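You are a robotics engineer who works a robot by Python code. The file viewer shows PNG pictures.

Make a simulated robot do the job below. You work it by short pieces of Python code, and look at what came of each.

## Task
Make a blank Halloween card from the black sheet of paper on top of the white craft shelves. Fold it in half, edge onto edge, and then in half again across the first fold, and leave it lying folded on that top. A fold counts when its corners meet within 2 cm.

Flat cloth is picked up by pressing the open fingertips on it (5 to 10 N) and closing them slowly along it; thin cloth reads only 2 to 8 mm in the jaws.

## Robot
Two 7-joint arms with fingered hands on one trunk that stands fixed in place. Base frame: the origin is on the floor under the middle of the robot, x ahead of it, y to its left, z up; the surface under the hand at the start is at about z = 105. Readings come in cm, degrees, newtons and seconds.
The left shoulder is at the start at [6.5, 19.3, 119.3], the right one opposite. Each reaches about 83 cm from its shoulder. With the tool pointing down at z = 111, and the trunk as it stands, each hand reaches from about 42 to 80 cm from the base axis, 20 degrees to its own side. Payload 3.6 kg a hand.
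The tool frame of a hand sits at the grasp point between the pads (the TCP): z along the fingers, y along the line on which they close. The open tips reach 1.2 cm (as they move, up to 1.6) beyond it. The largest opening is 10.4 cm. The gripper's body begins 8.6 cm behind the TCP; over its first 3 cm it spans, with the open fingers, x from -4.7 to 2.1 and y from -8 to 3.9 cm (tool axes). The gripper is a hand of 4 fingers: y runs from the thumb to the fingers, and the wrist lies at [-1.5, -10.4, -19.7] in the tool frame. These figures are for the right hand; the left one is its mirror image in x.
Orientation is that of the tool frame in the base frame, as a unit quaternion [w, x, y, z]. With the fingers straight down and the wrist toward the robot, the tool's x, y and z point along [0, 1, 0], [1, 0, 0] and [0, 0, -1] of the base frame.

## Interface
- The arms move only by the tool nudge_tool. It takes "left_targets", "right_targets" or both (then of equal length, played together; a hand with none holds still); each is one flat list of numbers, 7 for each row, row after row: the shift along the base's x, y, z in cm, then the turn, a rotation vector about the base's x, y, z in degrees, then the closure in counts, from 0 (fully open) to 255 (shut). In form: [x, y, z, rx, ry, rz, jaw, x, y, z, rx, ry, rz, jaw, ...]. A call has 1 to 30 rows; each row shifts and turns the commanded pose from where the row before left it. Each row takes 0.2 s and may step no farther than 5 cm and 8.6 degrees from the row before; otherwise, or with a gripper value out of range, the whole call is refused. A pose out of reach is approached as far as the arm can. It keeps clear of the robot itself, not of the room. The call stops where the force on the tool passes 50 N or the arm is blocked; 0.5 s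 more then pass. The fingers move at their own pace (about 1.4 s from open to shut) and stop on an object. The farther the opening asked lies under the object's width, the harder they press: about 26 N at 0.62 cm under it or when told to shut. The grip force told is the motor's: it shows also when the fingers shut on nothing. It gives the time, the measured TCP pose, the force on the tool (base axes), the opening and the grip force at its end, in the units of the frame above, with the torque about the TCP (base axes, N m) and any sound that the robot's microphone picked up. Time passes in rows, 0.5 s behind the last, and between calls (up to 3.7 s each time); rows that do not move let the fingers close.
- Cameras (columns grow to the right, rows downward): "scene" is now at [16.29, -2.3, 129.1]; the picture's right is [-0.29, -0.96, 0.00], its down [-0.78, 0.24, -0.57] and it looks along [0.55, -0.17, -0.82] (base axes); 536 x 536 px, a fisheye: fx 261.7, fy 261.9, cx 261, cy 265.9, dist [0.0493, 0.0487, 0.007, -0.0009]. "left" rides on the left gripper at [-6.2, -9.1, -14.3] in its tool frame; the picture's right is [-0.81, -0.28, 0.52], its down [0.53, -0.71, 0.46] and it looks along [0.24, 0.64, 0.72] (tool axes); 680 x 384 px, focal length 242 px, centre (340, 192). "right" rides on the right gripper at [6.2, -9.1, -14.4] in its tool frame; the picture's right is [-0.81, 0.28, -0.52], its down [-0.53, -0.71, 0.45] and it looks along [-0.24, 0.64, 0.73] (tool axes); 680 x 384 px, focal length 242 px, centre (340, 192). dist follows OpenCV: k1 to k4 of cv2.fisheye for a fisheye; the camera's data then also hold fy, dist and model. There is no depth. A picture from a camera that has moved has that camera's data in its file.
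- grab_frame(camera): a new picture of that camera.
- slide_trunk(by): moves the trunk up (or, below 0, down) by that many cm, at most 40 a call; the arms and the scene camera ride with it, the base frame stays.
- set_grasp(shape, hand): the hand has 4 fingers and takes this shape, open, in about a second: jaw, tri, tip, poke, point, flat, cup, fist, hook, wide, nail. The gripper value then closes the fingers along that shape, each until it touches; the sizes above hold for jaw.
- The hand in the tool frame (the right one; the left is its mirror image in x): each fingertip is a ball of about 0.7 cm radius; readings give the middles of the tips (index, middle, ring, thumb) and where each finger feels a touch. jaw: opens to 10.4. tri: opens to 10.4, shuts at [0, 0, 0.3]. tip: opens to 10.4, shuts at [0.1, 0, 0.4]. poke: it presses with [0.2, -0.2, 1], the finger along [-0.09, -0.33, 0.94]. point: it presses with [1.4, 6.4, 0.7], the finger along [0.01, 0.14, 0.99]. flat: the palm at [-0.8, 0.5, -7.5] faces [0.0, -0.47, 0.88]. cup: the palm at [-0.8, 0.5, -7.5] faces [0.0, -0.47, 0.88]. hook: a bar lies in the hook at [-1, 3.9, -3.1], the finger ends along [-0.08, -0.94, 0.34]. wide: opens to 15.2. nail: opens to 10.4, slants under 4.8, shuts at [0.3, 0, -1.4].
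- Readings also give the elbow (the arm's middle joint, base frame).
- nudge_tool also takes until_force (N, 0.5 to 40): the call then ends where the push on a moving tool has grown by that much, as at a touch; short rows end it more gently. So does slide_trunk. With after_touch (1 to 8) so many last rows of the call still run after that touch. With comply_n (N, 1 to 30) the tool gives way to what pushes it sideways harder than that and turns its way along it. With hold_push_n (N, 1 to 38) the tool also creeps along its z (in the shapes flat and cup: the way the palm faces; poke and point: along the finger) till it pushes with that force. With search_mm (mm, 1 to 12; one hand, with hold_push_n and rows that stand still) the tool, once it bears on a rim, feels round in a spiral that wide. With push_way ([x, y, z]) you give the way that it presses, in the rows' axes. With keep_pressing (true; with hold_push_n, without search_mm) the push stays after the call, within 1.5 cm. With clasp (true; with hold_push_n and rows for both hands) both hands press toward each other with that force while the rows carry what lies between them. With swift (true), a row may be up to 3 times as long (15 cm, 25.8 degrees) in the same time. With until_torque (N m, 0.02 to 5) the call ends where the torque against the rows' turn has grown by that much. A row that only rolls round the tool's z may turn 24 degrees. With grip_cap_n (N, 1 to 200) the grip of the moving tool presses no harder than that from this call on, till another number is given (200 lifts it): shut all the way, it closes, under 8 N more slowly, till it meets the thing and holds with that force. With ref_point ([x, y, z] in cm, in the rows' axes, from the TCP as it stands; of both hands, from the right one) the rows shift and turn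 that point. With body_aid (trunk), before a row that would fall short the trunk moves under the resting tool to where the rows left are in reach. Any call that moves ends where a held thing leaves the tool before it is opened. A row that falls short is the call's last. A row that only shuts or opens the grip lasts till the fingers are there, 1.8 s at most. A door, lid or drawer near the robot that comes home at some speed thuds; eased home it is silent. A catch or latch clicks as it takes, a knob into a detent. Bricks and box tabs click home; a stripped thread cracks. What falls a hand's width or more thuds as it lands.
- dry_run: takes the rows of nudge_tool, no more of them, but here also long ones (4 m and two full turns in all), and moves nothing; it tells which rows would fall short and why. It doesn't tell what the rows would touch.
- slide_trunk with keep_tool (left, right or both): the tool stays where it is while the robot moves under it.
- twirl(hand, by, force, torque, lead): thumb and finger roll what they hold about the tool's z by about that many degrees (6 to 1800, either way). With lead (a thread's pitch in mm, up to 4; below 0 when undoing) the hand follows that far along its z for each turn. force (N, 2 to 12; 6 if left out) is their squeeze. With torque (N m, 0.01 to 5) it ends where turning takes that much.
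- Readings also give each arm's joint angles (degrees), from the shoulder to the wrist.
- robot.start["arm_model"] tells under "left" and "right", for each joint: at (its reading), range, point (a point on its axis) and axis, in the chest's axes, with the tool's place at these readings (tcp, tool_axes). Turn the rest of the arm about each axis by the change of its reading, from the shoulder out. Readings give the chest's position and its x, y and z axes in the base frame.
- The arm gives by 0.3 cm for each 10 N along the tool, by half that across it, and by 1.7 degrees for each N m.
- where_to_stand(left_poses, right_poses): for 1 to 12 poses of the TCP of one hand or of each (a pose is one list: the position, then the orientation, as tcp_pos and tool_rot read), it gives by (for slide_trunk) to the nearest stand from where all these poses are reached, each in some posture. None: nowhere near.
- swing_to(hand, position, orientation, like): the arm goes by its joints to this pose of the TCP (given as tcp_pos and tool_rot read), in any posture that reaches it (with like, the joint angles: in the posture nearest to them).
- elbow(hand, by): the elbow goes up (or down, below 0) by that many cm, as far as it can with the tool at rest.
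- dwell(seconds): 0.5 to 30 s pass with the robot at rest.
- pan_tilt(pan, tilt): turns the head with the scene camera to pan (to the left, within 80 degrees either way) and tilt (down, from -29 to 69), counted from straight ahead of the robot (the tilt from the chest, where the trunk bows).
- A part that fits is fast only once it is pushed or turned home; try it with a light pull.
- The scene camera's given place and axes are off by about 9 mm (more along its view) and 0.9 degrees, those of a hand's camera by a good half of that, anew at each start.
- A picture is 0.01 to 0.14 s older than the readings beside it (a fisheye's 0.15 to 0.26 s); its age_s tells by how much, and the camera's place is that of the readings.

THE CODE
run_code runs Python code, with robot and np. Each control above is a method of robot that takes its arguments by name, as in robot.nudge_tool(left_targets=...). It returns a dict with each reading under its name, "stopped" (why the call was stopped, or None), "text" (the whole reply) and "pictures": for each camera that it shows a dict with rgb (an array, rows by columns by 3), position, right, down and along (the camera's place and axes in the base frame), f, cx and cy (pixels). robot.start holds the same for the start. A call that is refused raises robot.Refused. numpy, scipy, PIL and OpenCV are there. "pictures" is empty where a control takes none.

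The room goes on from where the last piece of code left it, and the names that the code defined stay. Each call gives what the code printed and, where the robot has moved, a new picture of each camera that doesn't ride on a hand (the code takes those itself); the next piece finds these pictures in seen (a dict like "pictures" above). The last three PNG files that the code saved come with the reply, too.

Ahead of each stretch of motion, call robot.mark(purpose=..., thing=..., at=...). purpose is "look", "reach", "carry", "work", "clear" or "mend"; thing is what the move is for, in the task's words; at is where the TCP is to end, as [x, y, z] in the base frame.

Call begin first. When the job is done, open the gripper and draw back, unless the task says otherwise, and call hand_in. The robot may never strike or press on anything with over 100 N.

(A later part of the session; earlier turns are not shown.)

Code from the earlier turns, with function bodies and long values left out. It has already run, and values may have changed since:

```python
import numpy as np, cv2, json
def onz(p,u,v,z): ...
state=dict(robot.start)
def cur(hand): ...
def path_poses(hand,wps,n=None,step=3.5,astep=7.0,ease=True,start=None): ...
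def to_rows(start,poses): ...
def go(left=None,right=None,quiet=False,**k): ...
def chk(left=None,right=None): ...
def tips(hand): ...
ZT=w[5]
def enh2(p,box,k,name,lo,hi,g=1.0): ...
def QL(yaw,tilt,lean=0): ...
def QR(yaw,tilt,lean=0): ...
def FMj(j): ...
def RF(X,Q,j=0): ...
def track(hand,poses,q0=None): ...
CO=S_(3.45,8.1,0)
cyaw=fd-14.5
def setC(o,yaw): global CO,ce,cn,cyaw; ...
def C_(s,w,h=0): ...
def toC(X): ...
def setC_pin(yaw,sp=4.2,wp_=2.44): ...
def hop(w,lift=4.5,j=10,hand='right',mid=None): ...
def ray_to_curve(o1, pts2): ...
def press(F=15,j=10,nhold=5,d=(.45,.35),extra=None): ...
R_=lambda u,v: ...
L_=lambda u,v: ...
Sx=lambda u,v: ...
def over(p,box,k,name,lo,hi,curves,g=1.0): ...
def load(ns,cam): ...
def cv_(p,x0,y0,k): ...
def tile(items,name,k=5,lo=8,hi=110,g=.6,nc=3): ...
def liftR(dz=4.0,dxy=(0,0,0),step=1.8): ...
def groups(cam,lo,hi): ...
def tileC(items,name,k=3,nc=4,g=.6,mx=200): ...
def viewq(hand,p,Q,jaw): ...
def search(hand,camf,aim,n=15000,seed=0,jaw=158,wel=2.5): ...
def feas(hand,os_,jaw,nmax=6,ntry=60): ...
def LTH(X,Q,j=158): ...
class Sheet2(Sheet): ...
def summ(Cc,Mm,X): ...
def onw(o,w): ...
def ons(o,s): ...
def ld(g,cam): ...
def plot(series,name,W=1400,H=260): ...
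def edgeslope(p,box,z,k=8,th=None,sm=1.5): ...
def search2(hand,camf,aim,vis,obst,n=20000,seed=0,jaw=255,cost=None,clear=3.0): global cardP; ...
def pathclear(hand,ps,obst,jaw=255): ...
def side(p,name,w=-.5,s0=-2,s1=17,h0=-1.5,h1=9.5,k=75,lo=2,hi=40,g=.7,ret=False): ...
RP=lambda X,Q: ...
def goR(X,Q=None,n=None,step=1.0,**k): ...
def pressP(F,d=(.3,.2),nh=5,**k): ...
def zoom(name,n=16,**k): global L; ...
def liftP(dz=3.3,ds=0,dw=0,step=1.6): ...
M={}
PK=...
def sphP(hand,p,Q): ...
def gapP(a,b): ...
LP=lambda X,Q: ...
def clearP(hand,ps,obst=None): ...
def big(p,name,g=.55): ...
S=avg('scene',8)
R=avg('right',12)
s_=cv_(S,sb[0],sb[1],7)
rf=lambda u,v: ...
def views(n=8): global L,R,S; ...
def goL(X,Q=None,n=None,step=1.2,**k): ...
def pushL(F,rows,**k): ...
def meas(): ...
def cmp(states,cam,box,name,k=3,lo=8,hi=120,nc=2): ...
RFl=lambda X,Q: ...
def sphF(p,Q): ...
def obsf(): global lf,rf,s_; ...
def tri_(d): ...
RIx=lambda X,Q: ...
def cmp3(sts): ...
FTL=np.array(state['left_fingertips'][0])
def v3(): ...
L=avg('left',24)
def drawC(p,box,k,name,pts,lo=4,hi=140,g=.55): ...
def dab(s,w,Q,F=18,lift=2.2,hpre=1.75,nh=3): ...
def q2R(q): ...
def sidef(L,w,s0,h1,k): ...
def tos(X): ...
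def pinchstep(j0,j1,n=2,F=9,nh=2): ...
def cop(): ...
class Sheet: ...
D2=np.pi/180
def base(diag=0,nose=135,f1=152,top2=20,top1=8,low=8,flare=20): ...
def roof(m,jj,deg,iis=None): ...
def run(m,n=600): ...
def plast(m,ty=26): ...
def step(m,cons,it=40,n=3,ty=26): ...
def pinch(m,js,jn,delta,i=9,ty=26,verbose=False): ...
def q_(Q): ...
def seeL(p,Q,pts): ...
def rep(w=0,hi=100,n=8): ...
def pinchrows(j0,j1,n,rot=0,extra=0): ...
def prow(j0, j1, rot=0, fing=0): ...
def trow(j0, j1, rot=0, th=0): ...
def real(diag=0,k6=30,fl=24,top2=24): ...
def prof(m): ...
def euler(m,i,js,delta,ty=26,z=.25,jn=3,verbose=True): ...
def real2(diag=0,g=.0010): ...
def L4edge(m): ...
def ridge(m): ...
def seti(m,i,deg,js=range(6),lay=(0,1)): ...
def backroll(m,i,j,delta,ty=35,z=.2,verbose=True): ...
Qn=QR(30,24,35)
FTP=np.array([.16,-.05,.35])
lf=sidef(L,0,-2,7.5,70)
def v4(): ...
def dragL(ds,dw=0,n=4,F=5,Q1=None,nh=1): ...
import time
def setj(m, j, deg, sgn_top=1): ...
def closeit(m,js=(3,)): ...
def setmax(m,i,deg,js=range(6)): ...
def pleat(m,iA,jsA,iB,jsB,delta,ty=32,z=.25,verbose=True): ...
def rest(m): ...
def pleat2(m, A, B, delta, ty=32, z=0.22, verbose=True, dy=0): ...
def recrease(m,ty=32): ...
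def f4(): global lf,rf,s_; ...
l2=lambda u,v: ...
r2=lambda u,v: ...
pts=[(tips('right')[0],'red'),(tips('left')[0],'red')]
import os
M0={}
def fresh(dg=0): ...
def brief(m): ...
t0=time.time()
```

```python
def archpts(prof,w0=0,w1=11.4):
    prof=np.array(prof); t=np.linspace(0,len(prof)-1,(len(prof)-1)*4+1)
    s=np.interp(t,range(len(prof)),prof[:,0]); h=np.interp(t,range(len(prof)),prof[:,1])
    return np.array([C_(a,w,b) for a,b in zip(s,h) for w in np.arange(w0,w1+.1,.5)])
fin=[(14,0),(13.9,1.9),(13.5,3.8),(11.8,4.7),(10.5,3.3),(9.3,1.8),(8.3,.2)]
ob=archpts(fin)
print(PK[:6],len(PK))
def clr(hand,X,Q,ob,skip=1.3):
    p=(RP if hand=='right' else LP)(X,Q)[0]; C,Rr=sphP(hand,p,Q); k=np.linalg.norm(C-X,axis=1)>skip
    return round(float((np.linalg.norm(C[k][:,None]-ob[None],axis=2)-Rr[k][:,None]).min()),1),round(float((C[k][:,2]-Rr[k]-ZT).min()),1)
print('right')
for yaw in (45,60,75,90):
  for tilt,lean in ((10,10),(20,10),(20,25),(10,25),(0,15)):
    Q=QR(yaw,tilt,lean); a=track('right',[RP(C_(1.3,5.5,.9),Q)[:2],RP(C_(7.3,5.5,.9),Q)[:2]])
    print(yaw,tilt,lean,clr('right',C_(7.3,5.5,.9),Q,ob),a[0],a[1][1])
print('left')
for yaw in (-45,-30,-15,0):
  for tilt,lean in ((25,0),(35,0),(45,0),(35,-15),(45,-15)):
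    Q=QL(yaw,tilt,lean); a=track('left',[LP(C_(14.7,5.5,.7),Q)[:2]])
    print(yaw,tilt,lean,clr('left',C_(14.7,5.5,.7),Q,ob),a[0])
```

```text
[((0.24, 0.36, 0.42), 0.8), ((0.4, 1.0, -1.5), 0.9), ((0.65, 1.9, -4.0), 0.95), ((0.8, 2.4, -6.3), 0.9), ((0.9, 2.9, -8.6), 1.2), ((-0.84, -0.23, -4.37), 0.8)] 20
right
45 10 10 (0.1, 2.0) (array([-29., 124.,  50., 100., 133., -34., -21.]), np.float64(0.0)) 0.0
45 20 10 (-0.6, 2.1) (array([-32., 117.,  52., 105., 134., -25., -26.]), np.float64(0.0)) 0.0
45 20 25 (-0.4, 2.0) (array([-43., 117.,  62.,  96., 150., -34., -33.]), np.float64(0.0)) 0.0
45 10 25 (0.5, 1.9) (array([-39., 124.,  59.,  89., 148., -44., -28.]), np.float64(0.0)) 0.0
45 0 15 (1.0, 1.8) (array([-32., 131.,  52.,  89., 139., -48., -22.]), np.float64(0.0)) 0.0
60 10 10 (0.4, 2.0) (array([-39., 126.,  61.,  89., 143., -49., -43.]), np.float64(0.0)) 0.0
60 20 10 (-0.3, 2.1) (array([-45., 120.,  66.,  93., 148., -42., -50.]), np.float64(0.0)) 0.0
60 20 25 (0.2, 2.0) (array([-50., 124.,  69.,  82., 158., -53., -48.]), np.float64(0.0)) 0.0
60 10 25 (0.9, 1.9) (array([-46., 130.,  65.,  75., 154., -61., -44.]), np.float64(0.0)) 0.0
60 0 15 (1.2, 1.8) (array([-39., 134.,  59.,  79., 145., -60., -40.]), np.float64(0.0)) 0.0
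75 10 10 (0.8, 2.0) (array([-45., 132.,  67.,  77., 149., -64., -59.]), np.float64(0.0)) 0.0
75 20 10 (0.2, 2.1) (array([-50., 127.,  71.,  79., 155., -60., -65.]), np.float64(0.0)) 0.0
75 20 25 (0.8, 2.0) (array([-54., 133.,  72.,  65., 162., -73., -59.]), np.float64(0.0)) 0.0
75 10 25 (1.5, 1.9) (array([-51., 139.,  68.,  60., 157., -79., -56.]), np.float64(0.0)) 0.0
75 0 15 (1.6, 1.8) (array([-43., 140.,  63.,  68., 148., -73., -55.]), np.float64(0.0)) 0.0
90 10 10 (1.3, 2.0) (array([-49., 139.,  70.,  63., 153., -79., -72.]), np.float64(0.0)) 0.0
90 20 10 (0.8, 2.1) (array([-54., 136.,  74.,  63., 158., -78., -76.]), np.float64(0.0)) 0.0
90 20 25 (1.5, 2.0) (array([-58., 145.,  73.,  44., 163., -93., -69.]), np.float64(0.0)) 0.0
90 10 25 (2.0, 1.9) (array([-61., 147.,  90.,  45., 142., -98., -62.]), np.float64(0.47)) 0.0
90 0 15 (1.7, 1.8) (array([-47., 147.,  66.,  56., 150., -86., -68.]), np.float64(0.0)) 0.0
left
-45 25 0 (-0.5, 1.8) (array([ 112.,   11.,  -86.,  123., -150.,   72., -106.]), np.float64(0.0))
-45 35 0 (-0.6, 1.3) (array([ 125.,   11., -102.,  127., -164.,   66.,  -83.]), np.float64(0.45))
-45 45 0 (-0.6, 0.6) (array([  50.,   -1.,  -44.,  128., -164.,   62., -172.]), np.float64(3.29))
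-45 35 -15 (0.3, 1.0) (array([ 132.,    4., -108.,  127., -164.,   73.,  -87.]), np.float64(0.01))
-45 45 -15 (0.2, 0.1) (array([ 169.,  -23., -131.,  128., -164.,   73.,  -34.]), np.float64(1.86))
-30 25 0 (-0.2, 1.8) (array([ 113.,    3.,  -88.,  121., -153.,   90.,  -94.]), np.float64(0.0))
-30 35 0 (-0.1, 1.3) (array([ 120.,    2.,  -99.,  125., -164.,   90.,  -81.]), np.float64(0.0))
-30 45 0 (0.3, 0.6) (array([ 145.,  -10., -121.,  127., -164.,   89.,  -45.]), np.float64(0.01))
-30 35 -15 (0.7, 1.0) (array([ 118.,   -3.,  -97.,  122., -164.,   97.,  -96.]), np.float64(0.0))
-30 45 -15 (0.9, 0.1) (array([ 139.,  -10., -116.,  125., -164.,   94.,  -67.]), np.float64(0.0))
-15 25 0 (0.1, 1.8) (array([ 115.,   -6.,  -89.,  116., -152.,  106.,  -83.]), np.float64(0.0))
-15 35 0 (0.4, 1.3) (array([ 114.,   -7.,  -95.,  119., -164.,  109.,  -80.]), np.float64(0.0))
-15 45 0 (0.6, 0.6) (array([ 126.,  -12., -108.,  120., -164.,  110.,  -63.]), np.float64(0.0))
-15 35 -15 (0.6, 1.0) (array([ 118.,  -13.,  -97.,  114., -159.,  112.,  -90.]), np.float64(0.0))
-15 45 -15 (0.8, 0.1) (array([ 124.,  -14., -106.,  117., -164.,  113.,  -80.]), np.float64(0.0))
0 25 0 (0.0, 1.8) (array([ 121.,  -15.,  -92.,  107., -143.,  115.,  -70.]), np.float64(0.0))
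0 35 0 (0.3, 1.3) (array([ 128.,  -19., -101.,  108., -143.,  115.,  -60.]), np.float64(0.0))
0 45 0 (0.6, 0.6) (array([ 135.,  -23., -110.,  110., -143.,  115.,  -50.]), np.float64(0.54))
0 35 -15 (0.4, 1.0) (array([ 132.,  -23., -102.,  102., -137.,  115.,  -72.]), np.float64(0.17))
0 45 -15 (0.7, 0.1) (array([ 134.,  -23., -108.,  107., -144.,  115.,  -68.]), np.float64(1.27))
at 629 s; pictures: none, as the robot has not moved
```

```python
print('right stop')
for yaw in (0,15,30,45):
  for tilt,lean in ((25,0),(35,0),(42,0),(35,-15),(30,-15),(35,15)):
    Q=QR(yaw,tilt,lean); a=track('right',[RP(C_(14.7,5.5,.7),Q)[:2]])
    print(yaw,tilt,lean,clr('right',C_(14.7,5.5,.7),Q,ob),a[0])
print('left drag')
for yaw in (-45,-60,-75):
  for tilt,lean in ((20,5),(10,10),(20,20),(10,25),(0,15)):
    Q=QL(yaw,tilt,lean); a=track('left',[LP(C_(1.3,5.5,.9),Q)[:2],LP(C_(7.3,5.5,.9),Q)[:2]])
    print(yaw,tilt,lean,clr('left',C_(7.3,5.5,.9),Q,ob),a[0],a[1])
print(PK)
```

```text
right stop
0 25 0 (-0.1, 1.9) (array([-14., 111.,  46., 144.,  50., -63.,  84.]), np.float64(5.44))
0 35 0 (0.3, 1.5) (array([-11., 104.,  36., 144.,  34., -53.,  85.]), np.float64(7.65))
0 42 0 (0.5, 1.0) (array([-20.,  88.,  23., 144., 156.,  40., -75.]), np.float64(8.42))
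0 35 -15 (0.1, 1.1) (array([-16., 137.,  42., 144.,  41., -78., 101.]), np.float64(7.77))
0 30 -15 (-0.0, 1.5) (array([-15., 134.,  44., 144.,  47., -77.,  96.]), np.float64(6.62))
0 35 15 (0.4, 1.7) (array([  4.,  77.,  19., 144.,  34., -42.,  71.]), np.float64(6.67))
15 25 0 (-0.0, 1.9) (array([-21.,  92.,  52., 144.,  54., -47.,  54.]), np.float64(3.69))
15 35 0 (0.3, 1.5) (array([-10.,  79.,  33., 144.,  43., -34.,  47.]), np.float64(4.93))
15 42 0 (0.5, 1.0) (array([ -2.,  60.,  23., 144.,  42., -29.,  29.]), np.float64(5.13))
15 35 -15 (0.3, 1.1) (array([ 10., 146., -15., 144., 139.,  42., -25.]), np.float64(6.5))
15 30 -15 (0.1, 1.5) (array([-12.,  99.,  40., 144.,  44., -47.,  54.]), np.float64(6.01))
15 35 15 (0.3, 1.7) (array([ -6.,  69.,  30., 144.,  51., -33.,  46.]), np.float64(3.37))
30 25 0 (0.0, 1.9) (array([-32.,  85.,  61., 144.,  64., -36.,  32.]), np.float64(0.99))
30 35 0 (0.4, 1.5) (array([-19.,  75.,  42., 144.,  60., -26.,  24.]), np.float64(1.61))
30 42 0 (0.6, 1.0) (array([ -9.,  64.,  32., 144.,  62., -24.,  11.]), np.float64(1.61))
30 35 -15 (0.5, 1.1) (array([-19.,  78.,  42., 144.,  53., -26.,  18.]), np.float64(3.38))
30 30 -15 (0.3, 1.5) (array([-23.,  84.,  49., 144.,  56., -33.,  23.]), np.float64(3.38))
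30 35 15 (0.2, 1.7) (array([-18.,  72.,  41., 144.,  66., -26.,  29.]), np.float64(0.01))
45 25 0 (0.1, 1.9) (array([-41.,  85.,  69., 138.,  94., -31.,  -4.]), np.float64(0.0))
45 35 0 (0.4, 1.5) (array([-48.,  80.,  69., 138., 104., -17., -21.]), np.float64(0.0))
45 42 0 (0.6, 1.0) (array([-45.,  78.,  61., 138., 130., -10., -52.]), np.float64(0.0))
45 35 -15 (0.6, 1.1) (array([-34.,  77.,  56., 144.,  74., -20.,  -7.]), np.float64(0.01))
45 30 -15 (0.5, 1.5) (array([-36.,  81.,  61., 144.,  72., -26.,  -1.]), np.float64(0.23))
45 35 15 (-0.3, 1.7) (array([-47.,  82.,  66., 132., 129., -20., -33.]), np.float64(0.0))
left drag
-45 20 5 (-0.4, 2.0) (array([ 115.,   16.,  -85.,   97., -128.,   49., -129.]), np.float64(0.0)) (array([ 114.,   16.,  -84.,  108., -135.,   57., -118.]), np.float64(0.0))
-45 10 10 (0.4, 1.9) (array([ 114.,   12.,  -80.,   87., -111.,   55., -142.]), np.float64(0.0)) (array([ 114.,   13.,  -80.,  100., -118.,   60., -129.]), np.float64(0.0))
-45 20 20 (0.2, 1.9) (array([ 110.,   19.,  -81.,   94., -117.,   42., -132.]), np.float64(0.0)) (array([ 107.,   19.,  -79.,  106., -129.,   49., -118.]), np.float64(0.0))
-45 10 25 (1.0, 1.8) (array([ 107.,   14.,  -72.,   83., -101.,   53., -148.]), np.float64(0.0)) (array([ 105.,   16.,  -73.,   97., -110.,   55., -133.]), np.float64(0.0))
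-45 0 15 (1.3, 1.7) (array([ 112.,    6.,  -72.,   74., -100.,   66., -154.]), np.float64(0.0)) (array([ 111.,    8.,  -74.,   89., -105.,   67., -141.]), np.float64(0.0))
-60 20 5 (0.1, 2.0) (array([ 110.,   17.,  -79.,   89., -107.,   43., -162.]), np.float64(0.0)) (array([ 109.,   18.,  -78.,  103., -118.,   48., -146.]), np.float64(0.0))
-60 10 10 (0.9, 1.9) (array([ 109.,   10.,  -71.,   78.,  -98.,   58., -171.]), np.float64(0.0)) (array([ 108.,   12.,  -72.,   93., -106.,   59., -156.]), np.float64(0.0))
-60 20 20 (0.8, 1.9) (array([ 101.,   15.,  -67.,   82.,  -96.,   48., -170.]), np.float64(0.0)) (array([  99.,   17.,  -68.,   97., -107.,   49., -154.]), np.float64(0.0))
-60 10 25 (1.6, 1.8) (array([ 104.,    9.,  -65.,   72.,  -90.,   60., -172.]), np.float64(0.8)) (array([ 102.,   12.,  -66.,   86.,  -94.,   59., -162.]), np.float64(0.0))
-60 0 15 (1.7, 1.7) (array([ 113.,    5.,  -73.,   68.,  -90.,   66., -172.]), np.float64(1.14)) (array([ 112.,    7.,  -74.,   80.,  -92.,   65., -164.]), np.float64(0.0))
-75 20 5 (0.8, 2.0) (array([ 121.,   18.,  -94.,   89.,  -90.,   30., -172.]), np.float64(3.12)) (array([ 119.,   18.,  -90.,   96.,  -90.,   33., -172.]), np.float64(0.81))
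-75 10 10 (1.5, 1.9) (array([ 117.,   13.,  -83.,   82.,  -90.,   49., -172.]), np.float64(4.25)) (array([ 114.,   13.,  -79.,   89.,  -90.,   53., -172.]), np.float64(1.76))
-75 20 20 (1.5, 1.9) (array([ 106.,   15.,  -73.,   84.,  -90.,   46., -172.]), np.float64(4.33)) (array([ 103.,   16.,  -71.,   91.,  -90.,   48., -172.]), np.float64(1.92))
-75 10 25 (1.8, 1.8) (array([ 105.,    9.,  -65.,   75.,  -90.,   62., -172.]), np.float64(5.39)) (array([ 101.,    9.,  -63.,   82.,  -90.,   65., -172.]), np.float64(2.77))
-75 0 15 (1.5, 1.7) (array([ 114.,    7.,  -76.,   74.,  -90.,   64., -172.]), np.float64(5.57)) (array([ 111.,    6.,  -72.,   80.,  -90.,   68., -172.]), np.float64(2.88))
[((0.24, 0.36, 0.42), 0.8), ((0.4, 1.0, -1.5), 0.9), ((0.65, 1.9, -4.0), 0.95), ((0.8, 2.4, -6.3), 0.9), ((0.9, 2.9, -8.6), 1.2), ((-0.84, -0.23, -4.37), 0.8), ((-1.2, 2.8, -4.0), 1.0), ((-1.0, 0.6, -3.1), 0.9), ((-2.52, -0.67, -5.1), 0.8), ((-3.3, 2.6, -4.4), 1.0), ((-2.8, 0.4, -3.7), 0.9), ((-3.5, 2.9, -8.6), 1.2), ((1.09, -0.13, -3.86), 0.8), ((1.3, -2.3, -3.4), 1.0), ((1, -4.2, -6.3), 1.3), ((0, -3.3, -9), 2.2), ((-1.3, -1, -11.5), 3.5), ((-1.4, -5.5, -15), 3.8), ((-1.5, -10.4, -19.7), 4.6), ((6.2, -9.1, -14.4), 2.8)]
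at 629 s; pictures: none, as the robot has not moved
```

```python
CO0=CO.copy()
setC(CO0+[6,0,0],11); ob=archpts(fin)
for yaw in (20,30,40):
  for tilt,lean in ((25,0),(35,0),(42,0),(35,-12)):
    Q=QR(yaw,tilt,lean); a=track('right',[RP(C_(14.7,5.5,.7),Q)[:2]])
    print(yaw,tilt,lean,clr('right',C_(14.7,5.5,.7),Q,ob),a[0])
print('left drag')
for yaw in (-35,-45,-52):
  for tilt,lean in ((10,15),(10,25),(0,15),(5,20)):
    Q=QL(yaw,tilt,lean); a=track('left',[LP(C_(1.3,5.5,.9),Q)[:2],LP(C_(7.3,5.5,.9),Q)[:2]])
    Cl,Rl=sphP('left',*LP(C_(7.5,5.5,.9),Q)[:2]); Cr,Rr=sphP('right',*RP(C_(14.7,5.5,.7),QR(30,35,0))[:2])
    Cf,Rf=sphP('left',*LP(C_(1.3,5.5,.9),Q)[:2])
    print(yaw,tilt,lean,clr('left',C_(7.3,5.5,.9),Q,ob),a[0],a[1][1],'hands',(np.linalg.norm(Cl[:,None]-Cr[None],axis=2)-Rl[:,None]-Rr[None]).min().round(1),'wall',(70.5-Cf[:,0]-Rf).min().round(1))
setC(CO0,11)
```

```text
20 25 0 (0.0, 1.9) (array([-49.,  98.,  75., 141.,  41., -45.,  61.]), np.float64(0.01))
20 35 0 (0.3, 1.5) (array([-53.,  93.,  71., 144.,  17., -39.,  75.]), np.float64(0.01))
20 42 0 (0.6, 1.0) (array([  1., 100.,   7., 144., 164.,  38., -74.]), np.float64(0.19))
20 35 -12 (0.4, 1.2) (array([-52.,  97.,  71., 144.,  15., -44.,  67.]), np.float64(0.99))
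30 25 0 (0.0, 1.9) (array([-45.,  95.,  71., 135.,  57., -33.,  40.]), np.float64(0.01))
30 35 0 (0.4, 1.5) (array([-46.,  91.,  66., 138.,  32., -23.,  57.]), np.float64(0.01))
30 42 0 (0.6, 1.0) (array([-66.,  89.,  77., 138., 164.,  17., -83.]), np.float64(0.83))
30 35 -12 (0.5, 1.2) (array([-50.,  92.,  69., 142.,  22., -30.,  56.]), np.float64(0.01))
40 25 0 (0.1, 1.9) (array([-39.,  95.,  65., 129.,  83., -26.,  10.]), np.float64(0.01))
40 35 0 (0.4, 1.5) (array([-43.,  91.,  63., 131.,  78., -13.,   8.]), np.float64(0.01))
40 42 0 (0.6, 1.0) (array([-36.,  89.,  50., 131.,  73.,  -3.,   9.]), np.float64(0.05))
40 35 -12 (0.5, 1.2) (array([-45.,  91.,  65., 135.,  49., -16.,  26.]), np.float64(0.01))
left drag
-35 10 15 (0.3, 1.9) (array([ 113.,    8.,  -77.,   73., -112.,   54., -141.]), np.float64(0.0)) 0.0 hands 3.8 wall 4.3
-35 10 25 (0.7, 1.8) (array([ 108.,    9.,  -72.,   71., -106.,   51., -144.]), np.float64(0.0)) 0.0 hands 4.3 wall 3.6
-35 0 15 (1.0, 1.7) (array([ 113.,    0.,  -71.,   58., -104.,   65., -154.]), np.float64(0.0)) 0.0 hands 4.1 wall 3.1
-35 5 20 (0.9, 1.8) (array([ 111.,    5.,  -72.,   65., -105.,   58., -149.]), np.float64(0.0)) 0.0 hands 4.3 wall 3.3
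-45 10 15 (0.6, 1.9) (array([ 110.,    6.,  -71.,   66., -103.,   55., -161.]), np.float64(0.0)) 0.0 hands 4.3 wall 3.7
-45 10 25 (1.0, 1.8) (array([ 105.,    5.,  -64.,   62.,  -98.,   56., -165.]), np.float64(0.0)) 0.0 hands 4.8 wall 2.7
-45 0 15 (1.3, 1.7) (array([ 112.,   -3.,  -66.,   50., -100.,   67., -171.]), np.float64(0.0)) 0.0 hands 4.5 wall 2.6
-45 5 20 (1.2, 1.8) (array([ 109.,    1.,  -65.,   56.,  -98.,   62., -168.]), np.float64(0.0)) 0.0 hands 4.7 wall 2.7
-52 10 15 (0.9, 1.9) (array([ 113.,    6.,  -76.,   62.,  -90.,   52., -172.]), np.float64(0.37)) 0.0 hands 4.6 wall 3.3
-52 10 25 (1.3, 1.8) (array([ 108.,    5.,  -67.,   60.,  -90.,   56., -172.]), np.float64(1.11)) 0.0 hands 5.2 wall 2.3
-52 0 15 (1.4, 1.7) (array([ 116.,    0.,  -76.,   54.,  -90.,   62., -172.]), np.float64(1.77)) 0.0 hands 4.7 wall 2.4
-52 5 20 (1.4, 1.8) (array([ 112.,    3.,  -72.,   57.,  -90.,   59., -172.]), np.float64(1.44)) 0.0 hands 5.1 wall 2.3
at 629 s; pictures: none, as the robot has not moved
```

```python
Qst=QR(45,30,0); Qd=QL(-45,8,22)
def hh(pl,pr):
    Cl,Rl=sphP('left',*pl[:2]); Cr,Rr=sphP('right',*pr[:2]); return float((np.linalg.norm(Cl[:,None]-Cr[None],axis=2)-Rl[:,None]-Rr[None]).min().round(1))
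p,Qc=cur('right')
wps=[RP(C_(2.0,12.8,3.0),Qn),RP(C_(9,14,5),QR(42,28,15)),RP(C_(14.5,9.5,4.5),Qst)]
st,ps=path_poses('right',wps,step=2.6)
Fz=state['right_contact_force'][2]
rows=to_rows((p-[0,0,.03*Fz],Qc),ps)
print([hh(cur('left'),x) for x in ps]); print(chk(right=rows)); print(track('right',[x[:2] for x in ps])[-1])
```

```text
[4.1, 4.7, 5.2, 4.5, 4.2, 3.9, 3.5, 3.2, 3.3, 3.3]
every row is in reach
right fingertips at the last pose, as now bent (base frame): [[42.6, -23.0, 109.1], [41.3, -25.8, 113.2], [41.9, -27.4, 113.8], [40.5, -24.5, 112.8]]
(array([-32.,  80.,  68., 131., 112., -35., -22.]), np.float64(0.0))
at 629 s; pictures: scene
```

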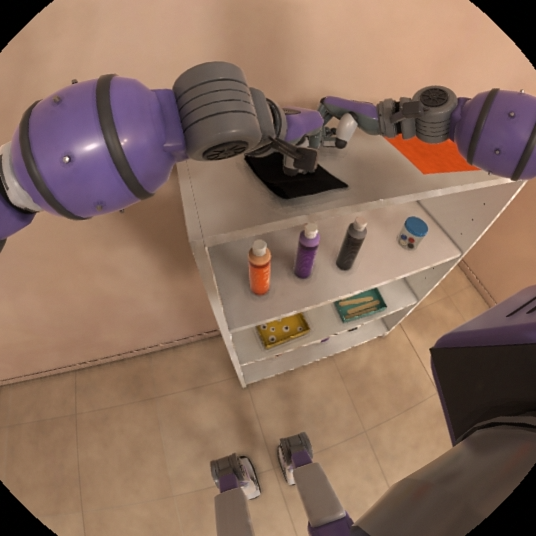

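```python
robot.mark(purpose='reach',thing='black paper: second fold',at=list(wps[-1][0]))
r=go(right=rows,quiet=True); print(r['time'],r['stopped'],toC(tips('right')[0]),state['right_joint angles'],state['left_contact_force'],toC(tips('left')[0]))
X0=tips('left')[0].copy()
robot.mark(purpose='carry',thing='black paper',at=list(cur('left')[0]+[3.5,0,0]))
d=np.array([3.5,0,0]); dragL(-d@ce,-d@cn,n=6,F=4)
print(tips('left')[0]-X0)
v4()
```

```text
631.5 None [14.23  9.44  4.21] [-27.7, 79.7, 63.1, 131.5, 109.5, -35.8, -20.3] [0.6, -0.4, 5.1] [8.59 7.86 0.87]
633.2 None FL [-0.1, 0.3, 3.2] FR [-0.2, 0.3, 0.3] L [5.03 8.8  1.  ] R [14.23  9.43  4.21]
[ 3.67 -0.25  0.13]
at 633 s; pictures: scene, s.png, r.png, l.png
```

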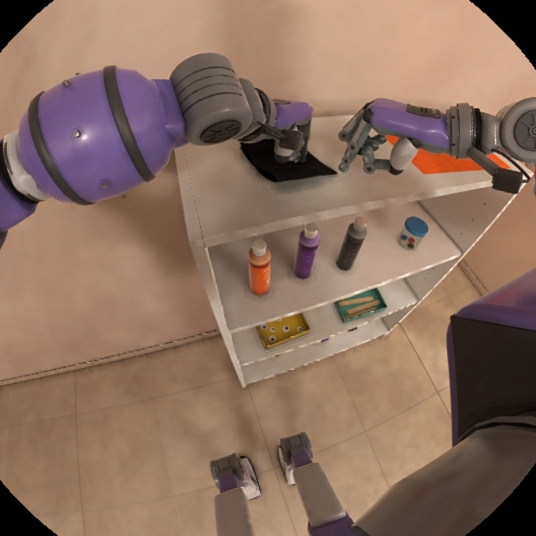

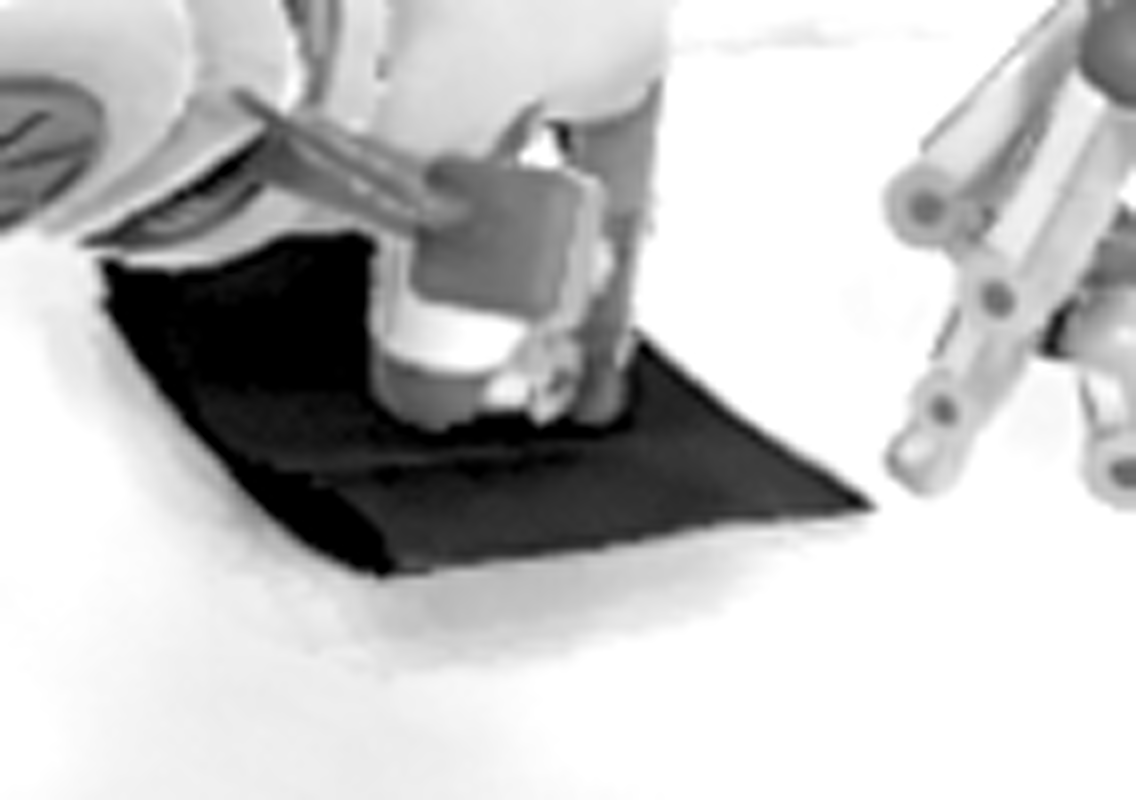

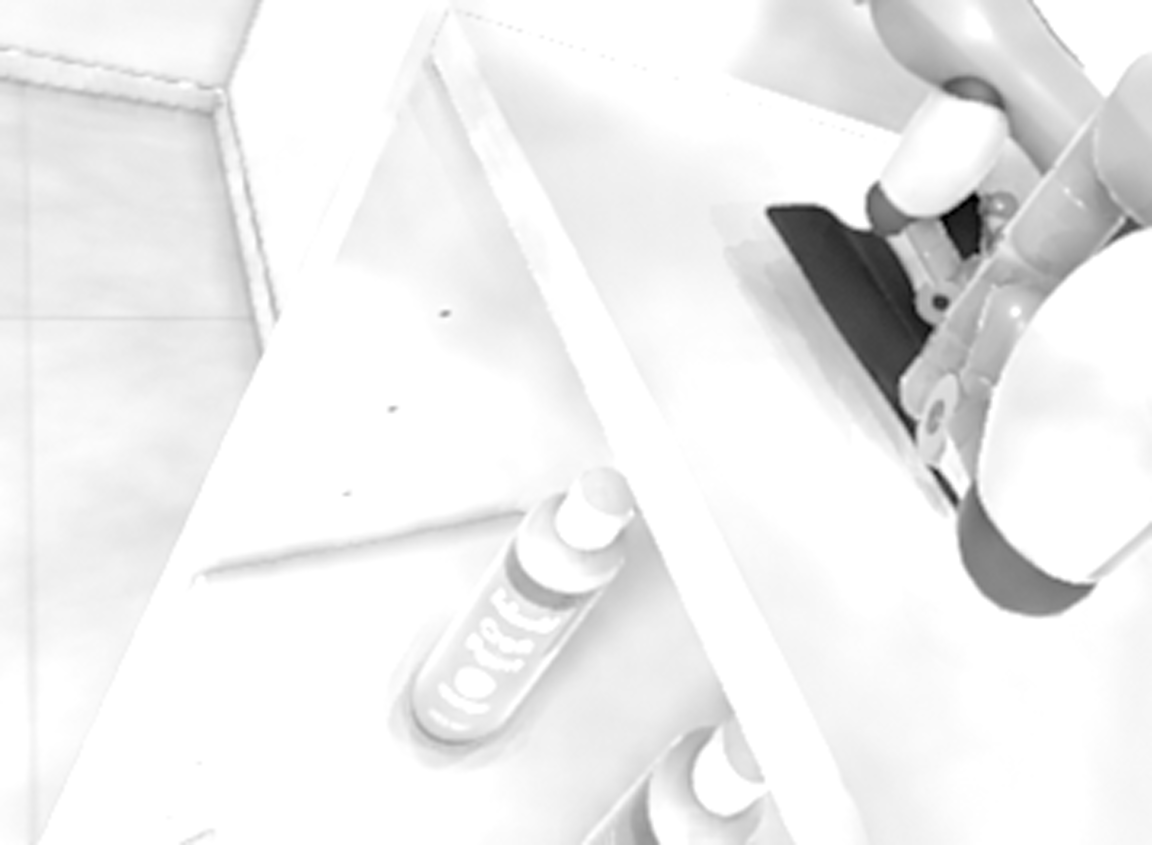

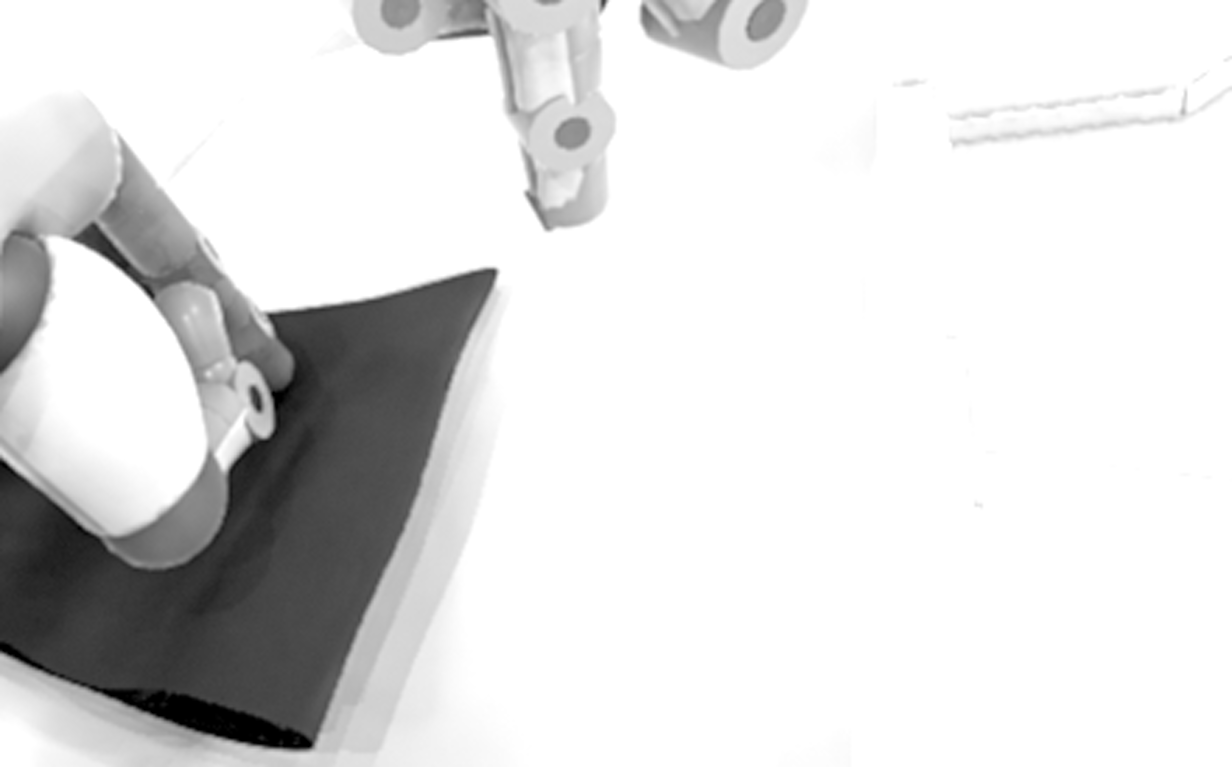

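```python
f4()
tri_({'nL':(s_(385,573),lf(313,745),rf(768,208)),'nR':(s_(877,507),lf(496,270))})
a,b=M['nL'],M['nR']; print(np.degrees(np.arctan2((b-a)[0],-(b-a)[1])))
setC(CO0+[3.6,-.2,0],10.5); print(toC(a),toC(b),toC(tips('left')[0]))
p,Qc=cur('left'); x=toC(tips('left')[0])
wps=[LP(C_(x[0],x[1],3.6),Qc),LP(C_(4.5,6.8,6.8),QL(-48,14,14)),LP(C_(1.8,5.6,7.2),Qd)]
st,ps=path_poses('left',wps,step=2.0)
rows=to_rows((p-[0,0,.1],Qc),ps); print(chk(left=rows))
```

```text
nL [ 44.86 -13.6  106.77] [10.23  0.56  2.  ] [0.11, 0.07, 0.11]
nR [ 46.84 -25.23 104.76] [10.51 12.35 -0.01] [0.04, 0.04]
9.656799351799181
[13.73 -0.2   2.  ] [13.91 11.59 -0.01] [8.46 7.99 1.  ]
every row is in reach
left fingertips at the last pose, as now bent (base frame): [[57.8, -17.4, 111.8], [58.9, -14.4, 116.0], [59.8, -12.8, 116.1], [57.8, -15.6, 116.0]]
at 633 s; pictures: scene
```

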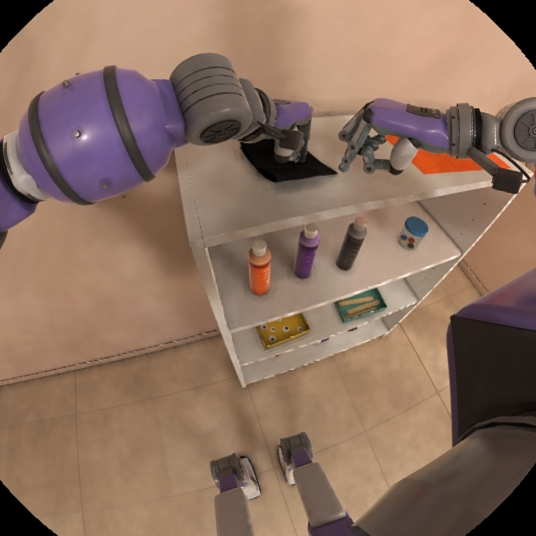

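```python
robot.mark(purpose='reach',thing='black paper: open edge of the top half',at=list(wps[-1][0]))
r=go(left=rows,quiet=True); print(r['time'],r['stopped'],toC(tips('left')[0]),state['left_joint angles'],state['left_contact_force'])
def v5():
    global s_,lf,rf
    views(8); enh2(S,(228,100,370,200),8,'s.png',8,120,.6); enh2(R,(200,110,440,300),4.5,'r.png',2,110,.55); enh2(L,(220,130,560,384),3.4,'l.png',2,110,.55)
    s_=cv_(S,228,100,8); rf=cv_(R,200,110,4.5); lf=cv_(L,220,130,3.4)
v5()
```

```text
635.6 None [1.96 5.52 7.1 ] [119.0, 7.9, -75.4, 67.9, -87.9, 56.2, -156.9] [-0.4, 1.0, 0.7]
at 636 s; pictures: scene, s.png, r.png, l.png
```

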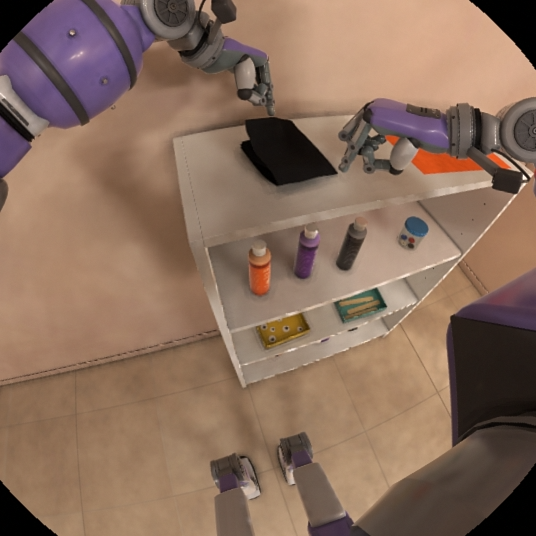

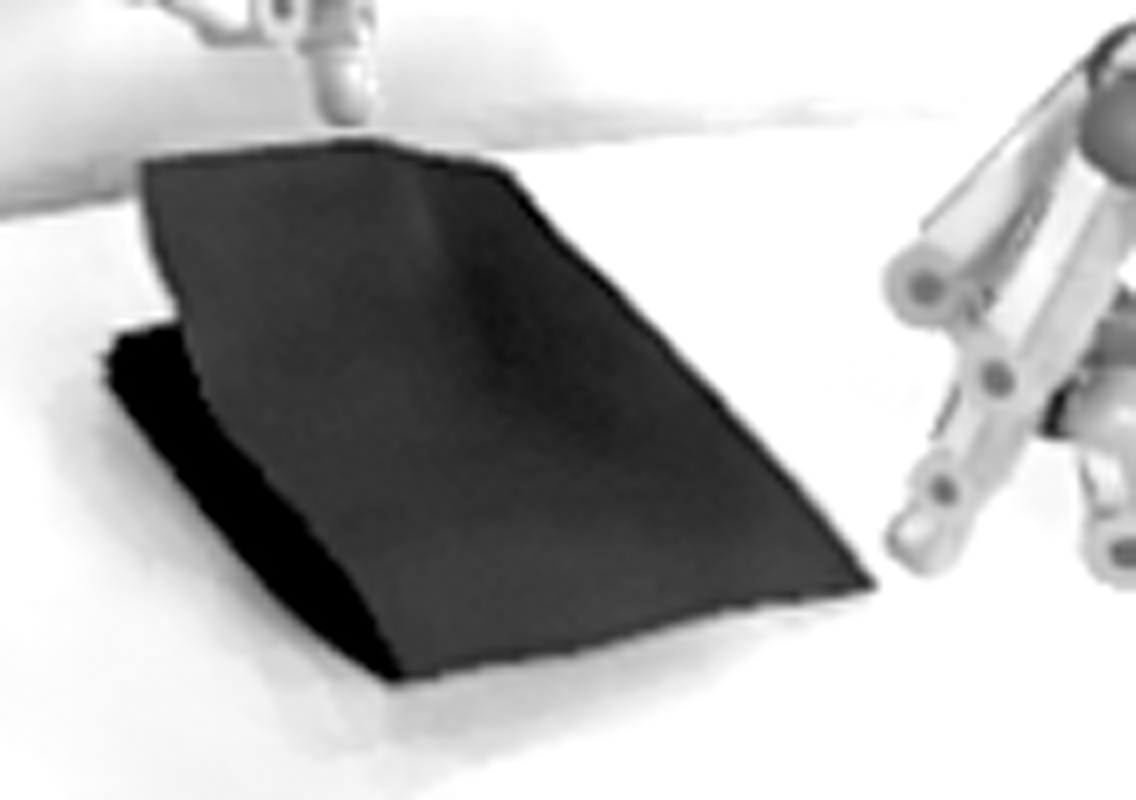

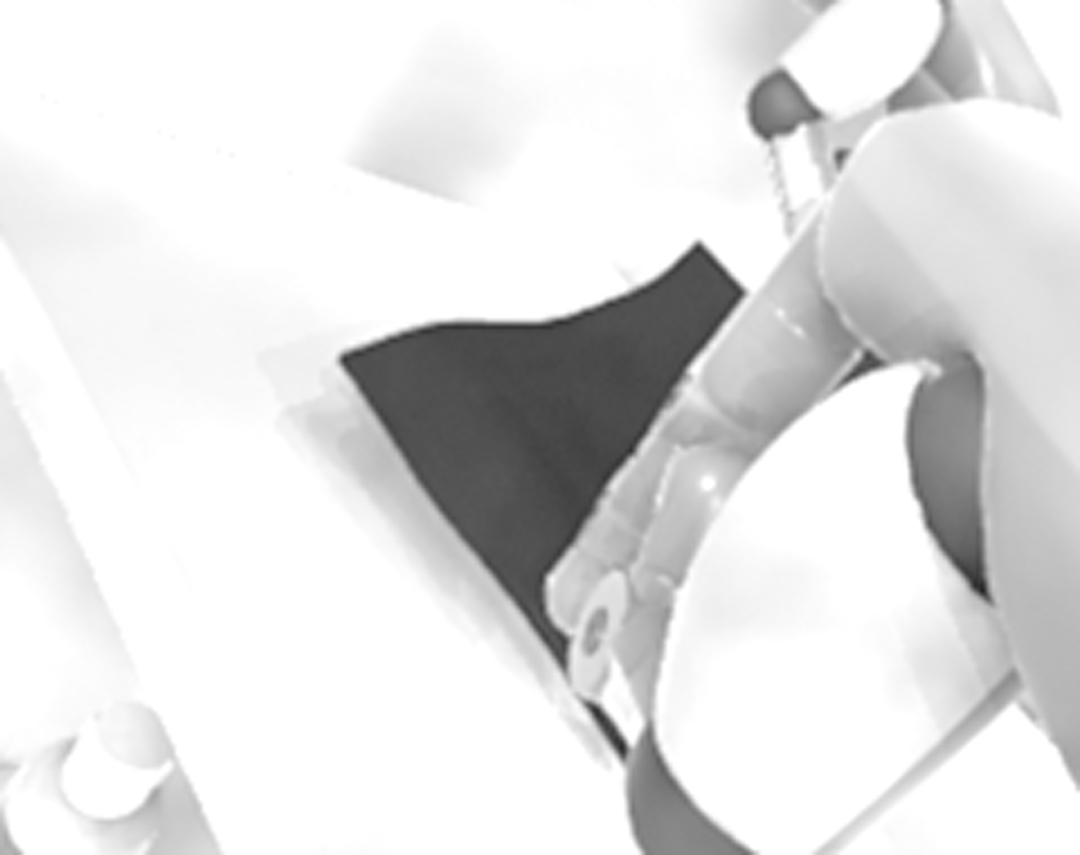

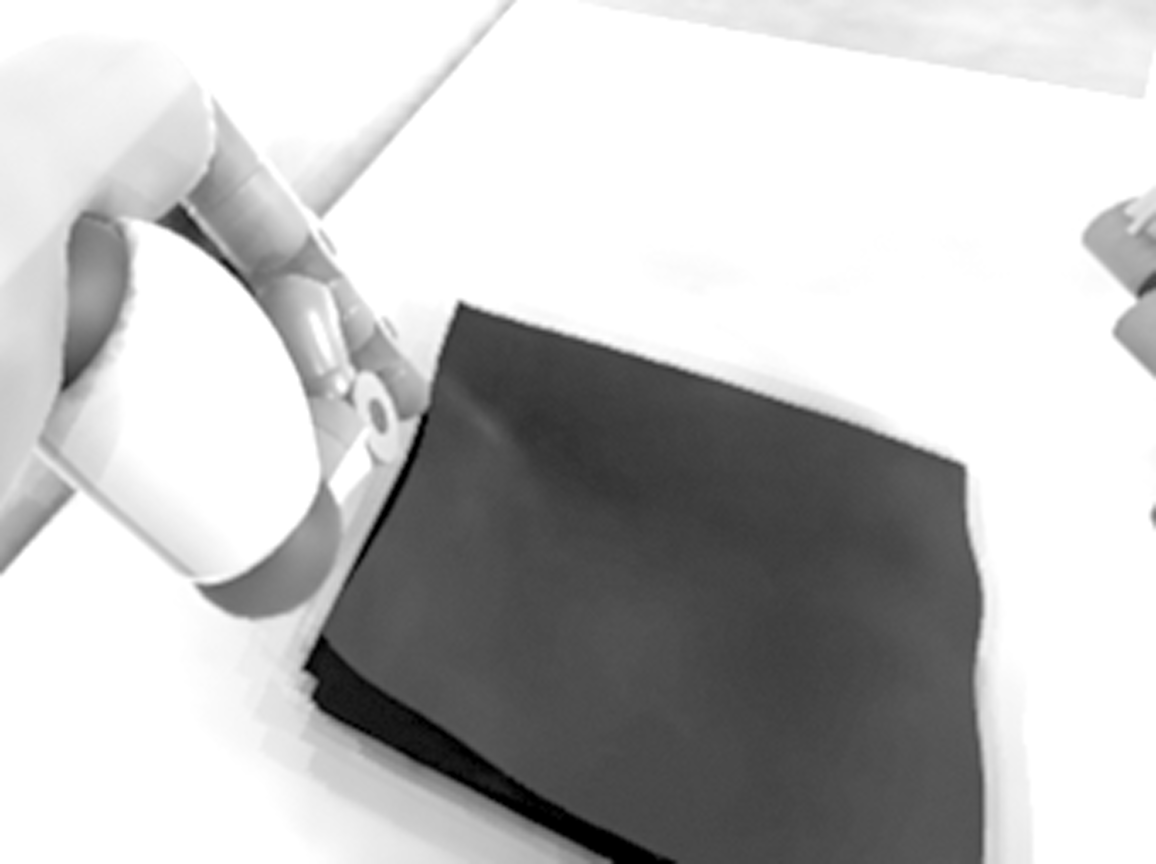

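```python
tri_({'rT':(s_(510,170),lf(460,302)),'c4':(s_(140,162),lf(324,636),rf(699,241)),'pk':(s_(372,140),lf(428,405)),'nR':(s_(877,587),lf(965,465)),'nL':(s_(397,683),rf(340,358)),'c1':(s_(108,385),lf(314,700)),'c2':(s_(103,356),lf(305,668))})
print([toC(onz(*lf(u,v),ZT+h)).tolist() for (u,v) in ((980,600),(975,680),(985,800)) for h in (.3,1)])
```

```text
rT [ 59.26 -21.76 108.81] [ 1.06 10.44  4.04] [0.05, 0.05]
c4 [ 56.08 -12.24 111.55] [2.45 0.5  6.78] [0.08, 0.24, 0.18]
pk [ 57.22 -17.54 110.82] [2.29 5.92 6.05] [0.12, 0.12]
nR [ 46.32 -24.76 105.12] [14.33 11.03  0.34] [0.06, 0.06]
nL [ 44.63 -13.7  106.22] [13.97 -0.15  1.45] [0.07, 0.07]
c1 [ 58.04 -11.69 105.48] [0.42 0.32 0.71] [0.15, 0.15]
c2 [ 58.53 -11.92 105.93] [-0.02  0.63  1.16] [0.04, 0.04]
[[14.49, 7.48, 0.3], [14.32, 7.14, 1.0], [14.32, 5.63, 0.3], [14.16, 5.35, 1.0], [14.4, 3.33, 0.3], [14.23, 3.12, 1.0]]
at 636 s; pictures: none, as the robot has not moved
```

```python
wl=[LP(C_(3.3,5.8,7.0),Qd),LP(C_(3.2,5.8,6.0),Qd),LP(C_(2.35,5.8,4.7),Qd),LP(C_(1.75,5.8,3.2),Qd),LP(C_(1.45,5.8,1.45),Qd)]
wr=[RP(C_(16.2,6.2,3.2),Qst),RP(C_(15.6,5.6,1.2),Qst)]
sl,pl=path_poses('left',wl,n=12,step=1); sr,pr=path_poses('right',wr,n=12,step=1)
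rl,rr=to_rows(sl,pl),to_rows(sr,pr)
print([hh(a,b) for a,b in zip(pl,pr)]); t=chk(left=rl,right=rr); print(t)
if t.startswith('every row'):
    robot.mark(purpose='work',thing='black paper: top half',at=list(wl[-1][0]))
    r=go(left=rl,right=rr,quiet=True); print(r['time'],r['stopped'],toC(tips('left')[0]),toC(tips('right')[0]),state['left_contact_force'],state['right_contact_force'])
    v5()
```

```text
[12.0, 11.0, 10.5, 10.1, 9.9, 10.1, 10.1, 10.2, 10.2, 10.1, 10.1, 10.1]
every row is in reach
left fingertips at the last pose, as now bent (base frame): [[57.9, -17.2, 106.2], [59.3, -14.5, 110.3], [60.2, -12.9, 110.4], [58.2, -15.7, 110.3]]
right fingertips at the last pose, as now bent (base frame): [[44.1, -19.5, 106.1], [42.8, -22.3, 110.2], [43.5, -23.9, 110.7], [42.0, -21.0, 109.7]]
638.5 None [1.53 5.55 1.47] [15.62  5.42  1.17] [-0.4, -0.1, 0.6] [-0.4, 0.5, 0.5]
at 639 s; pictures: scene, s.png, r.png, l.png
```

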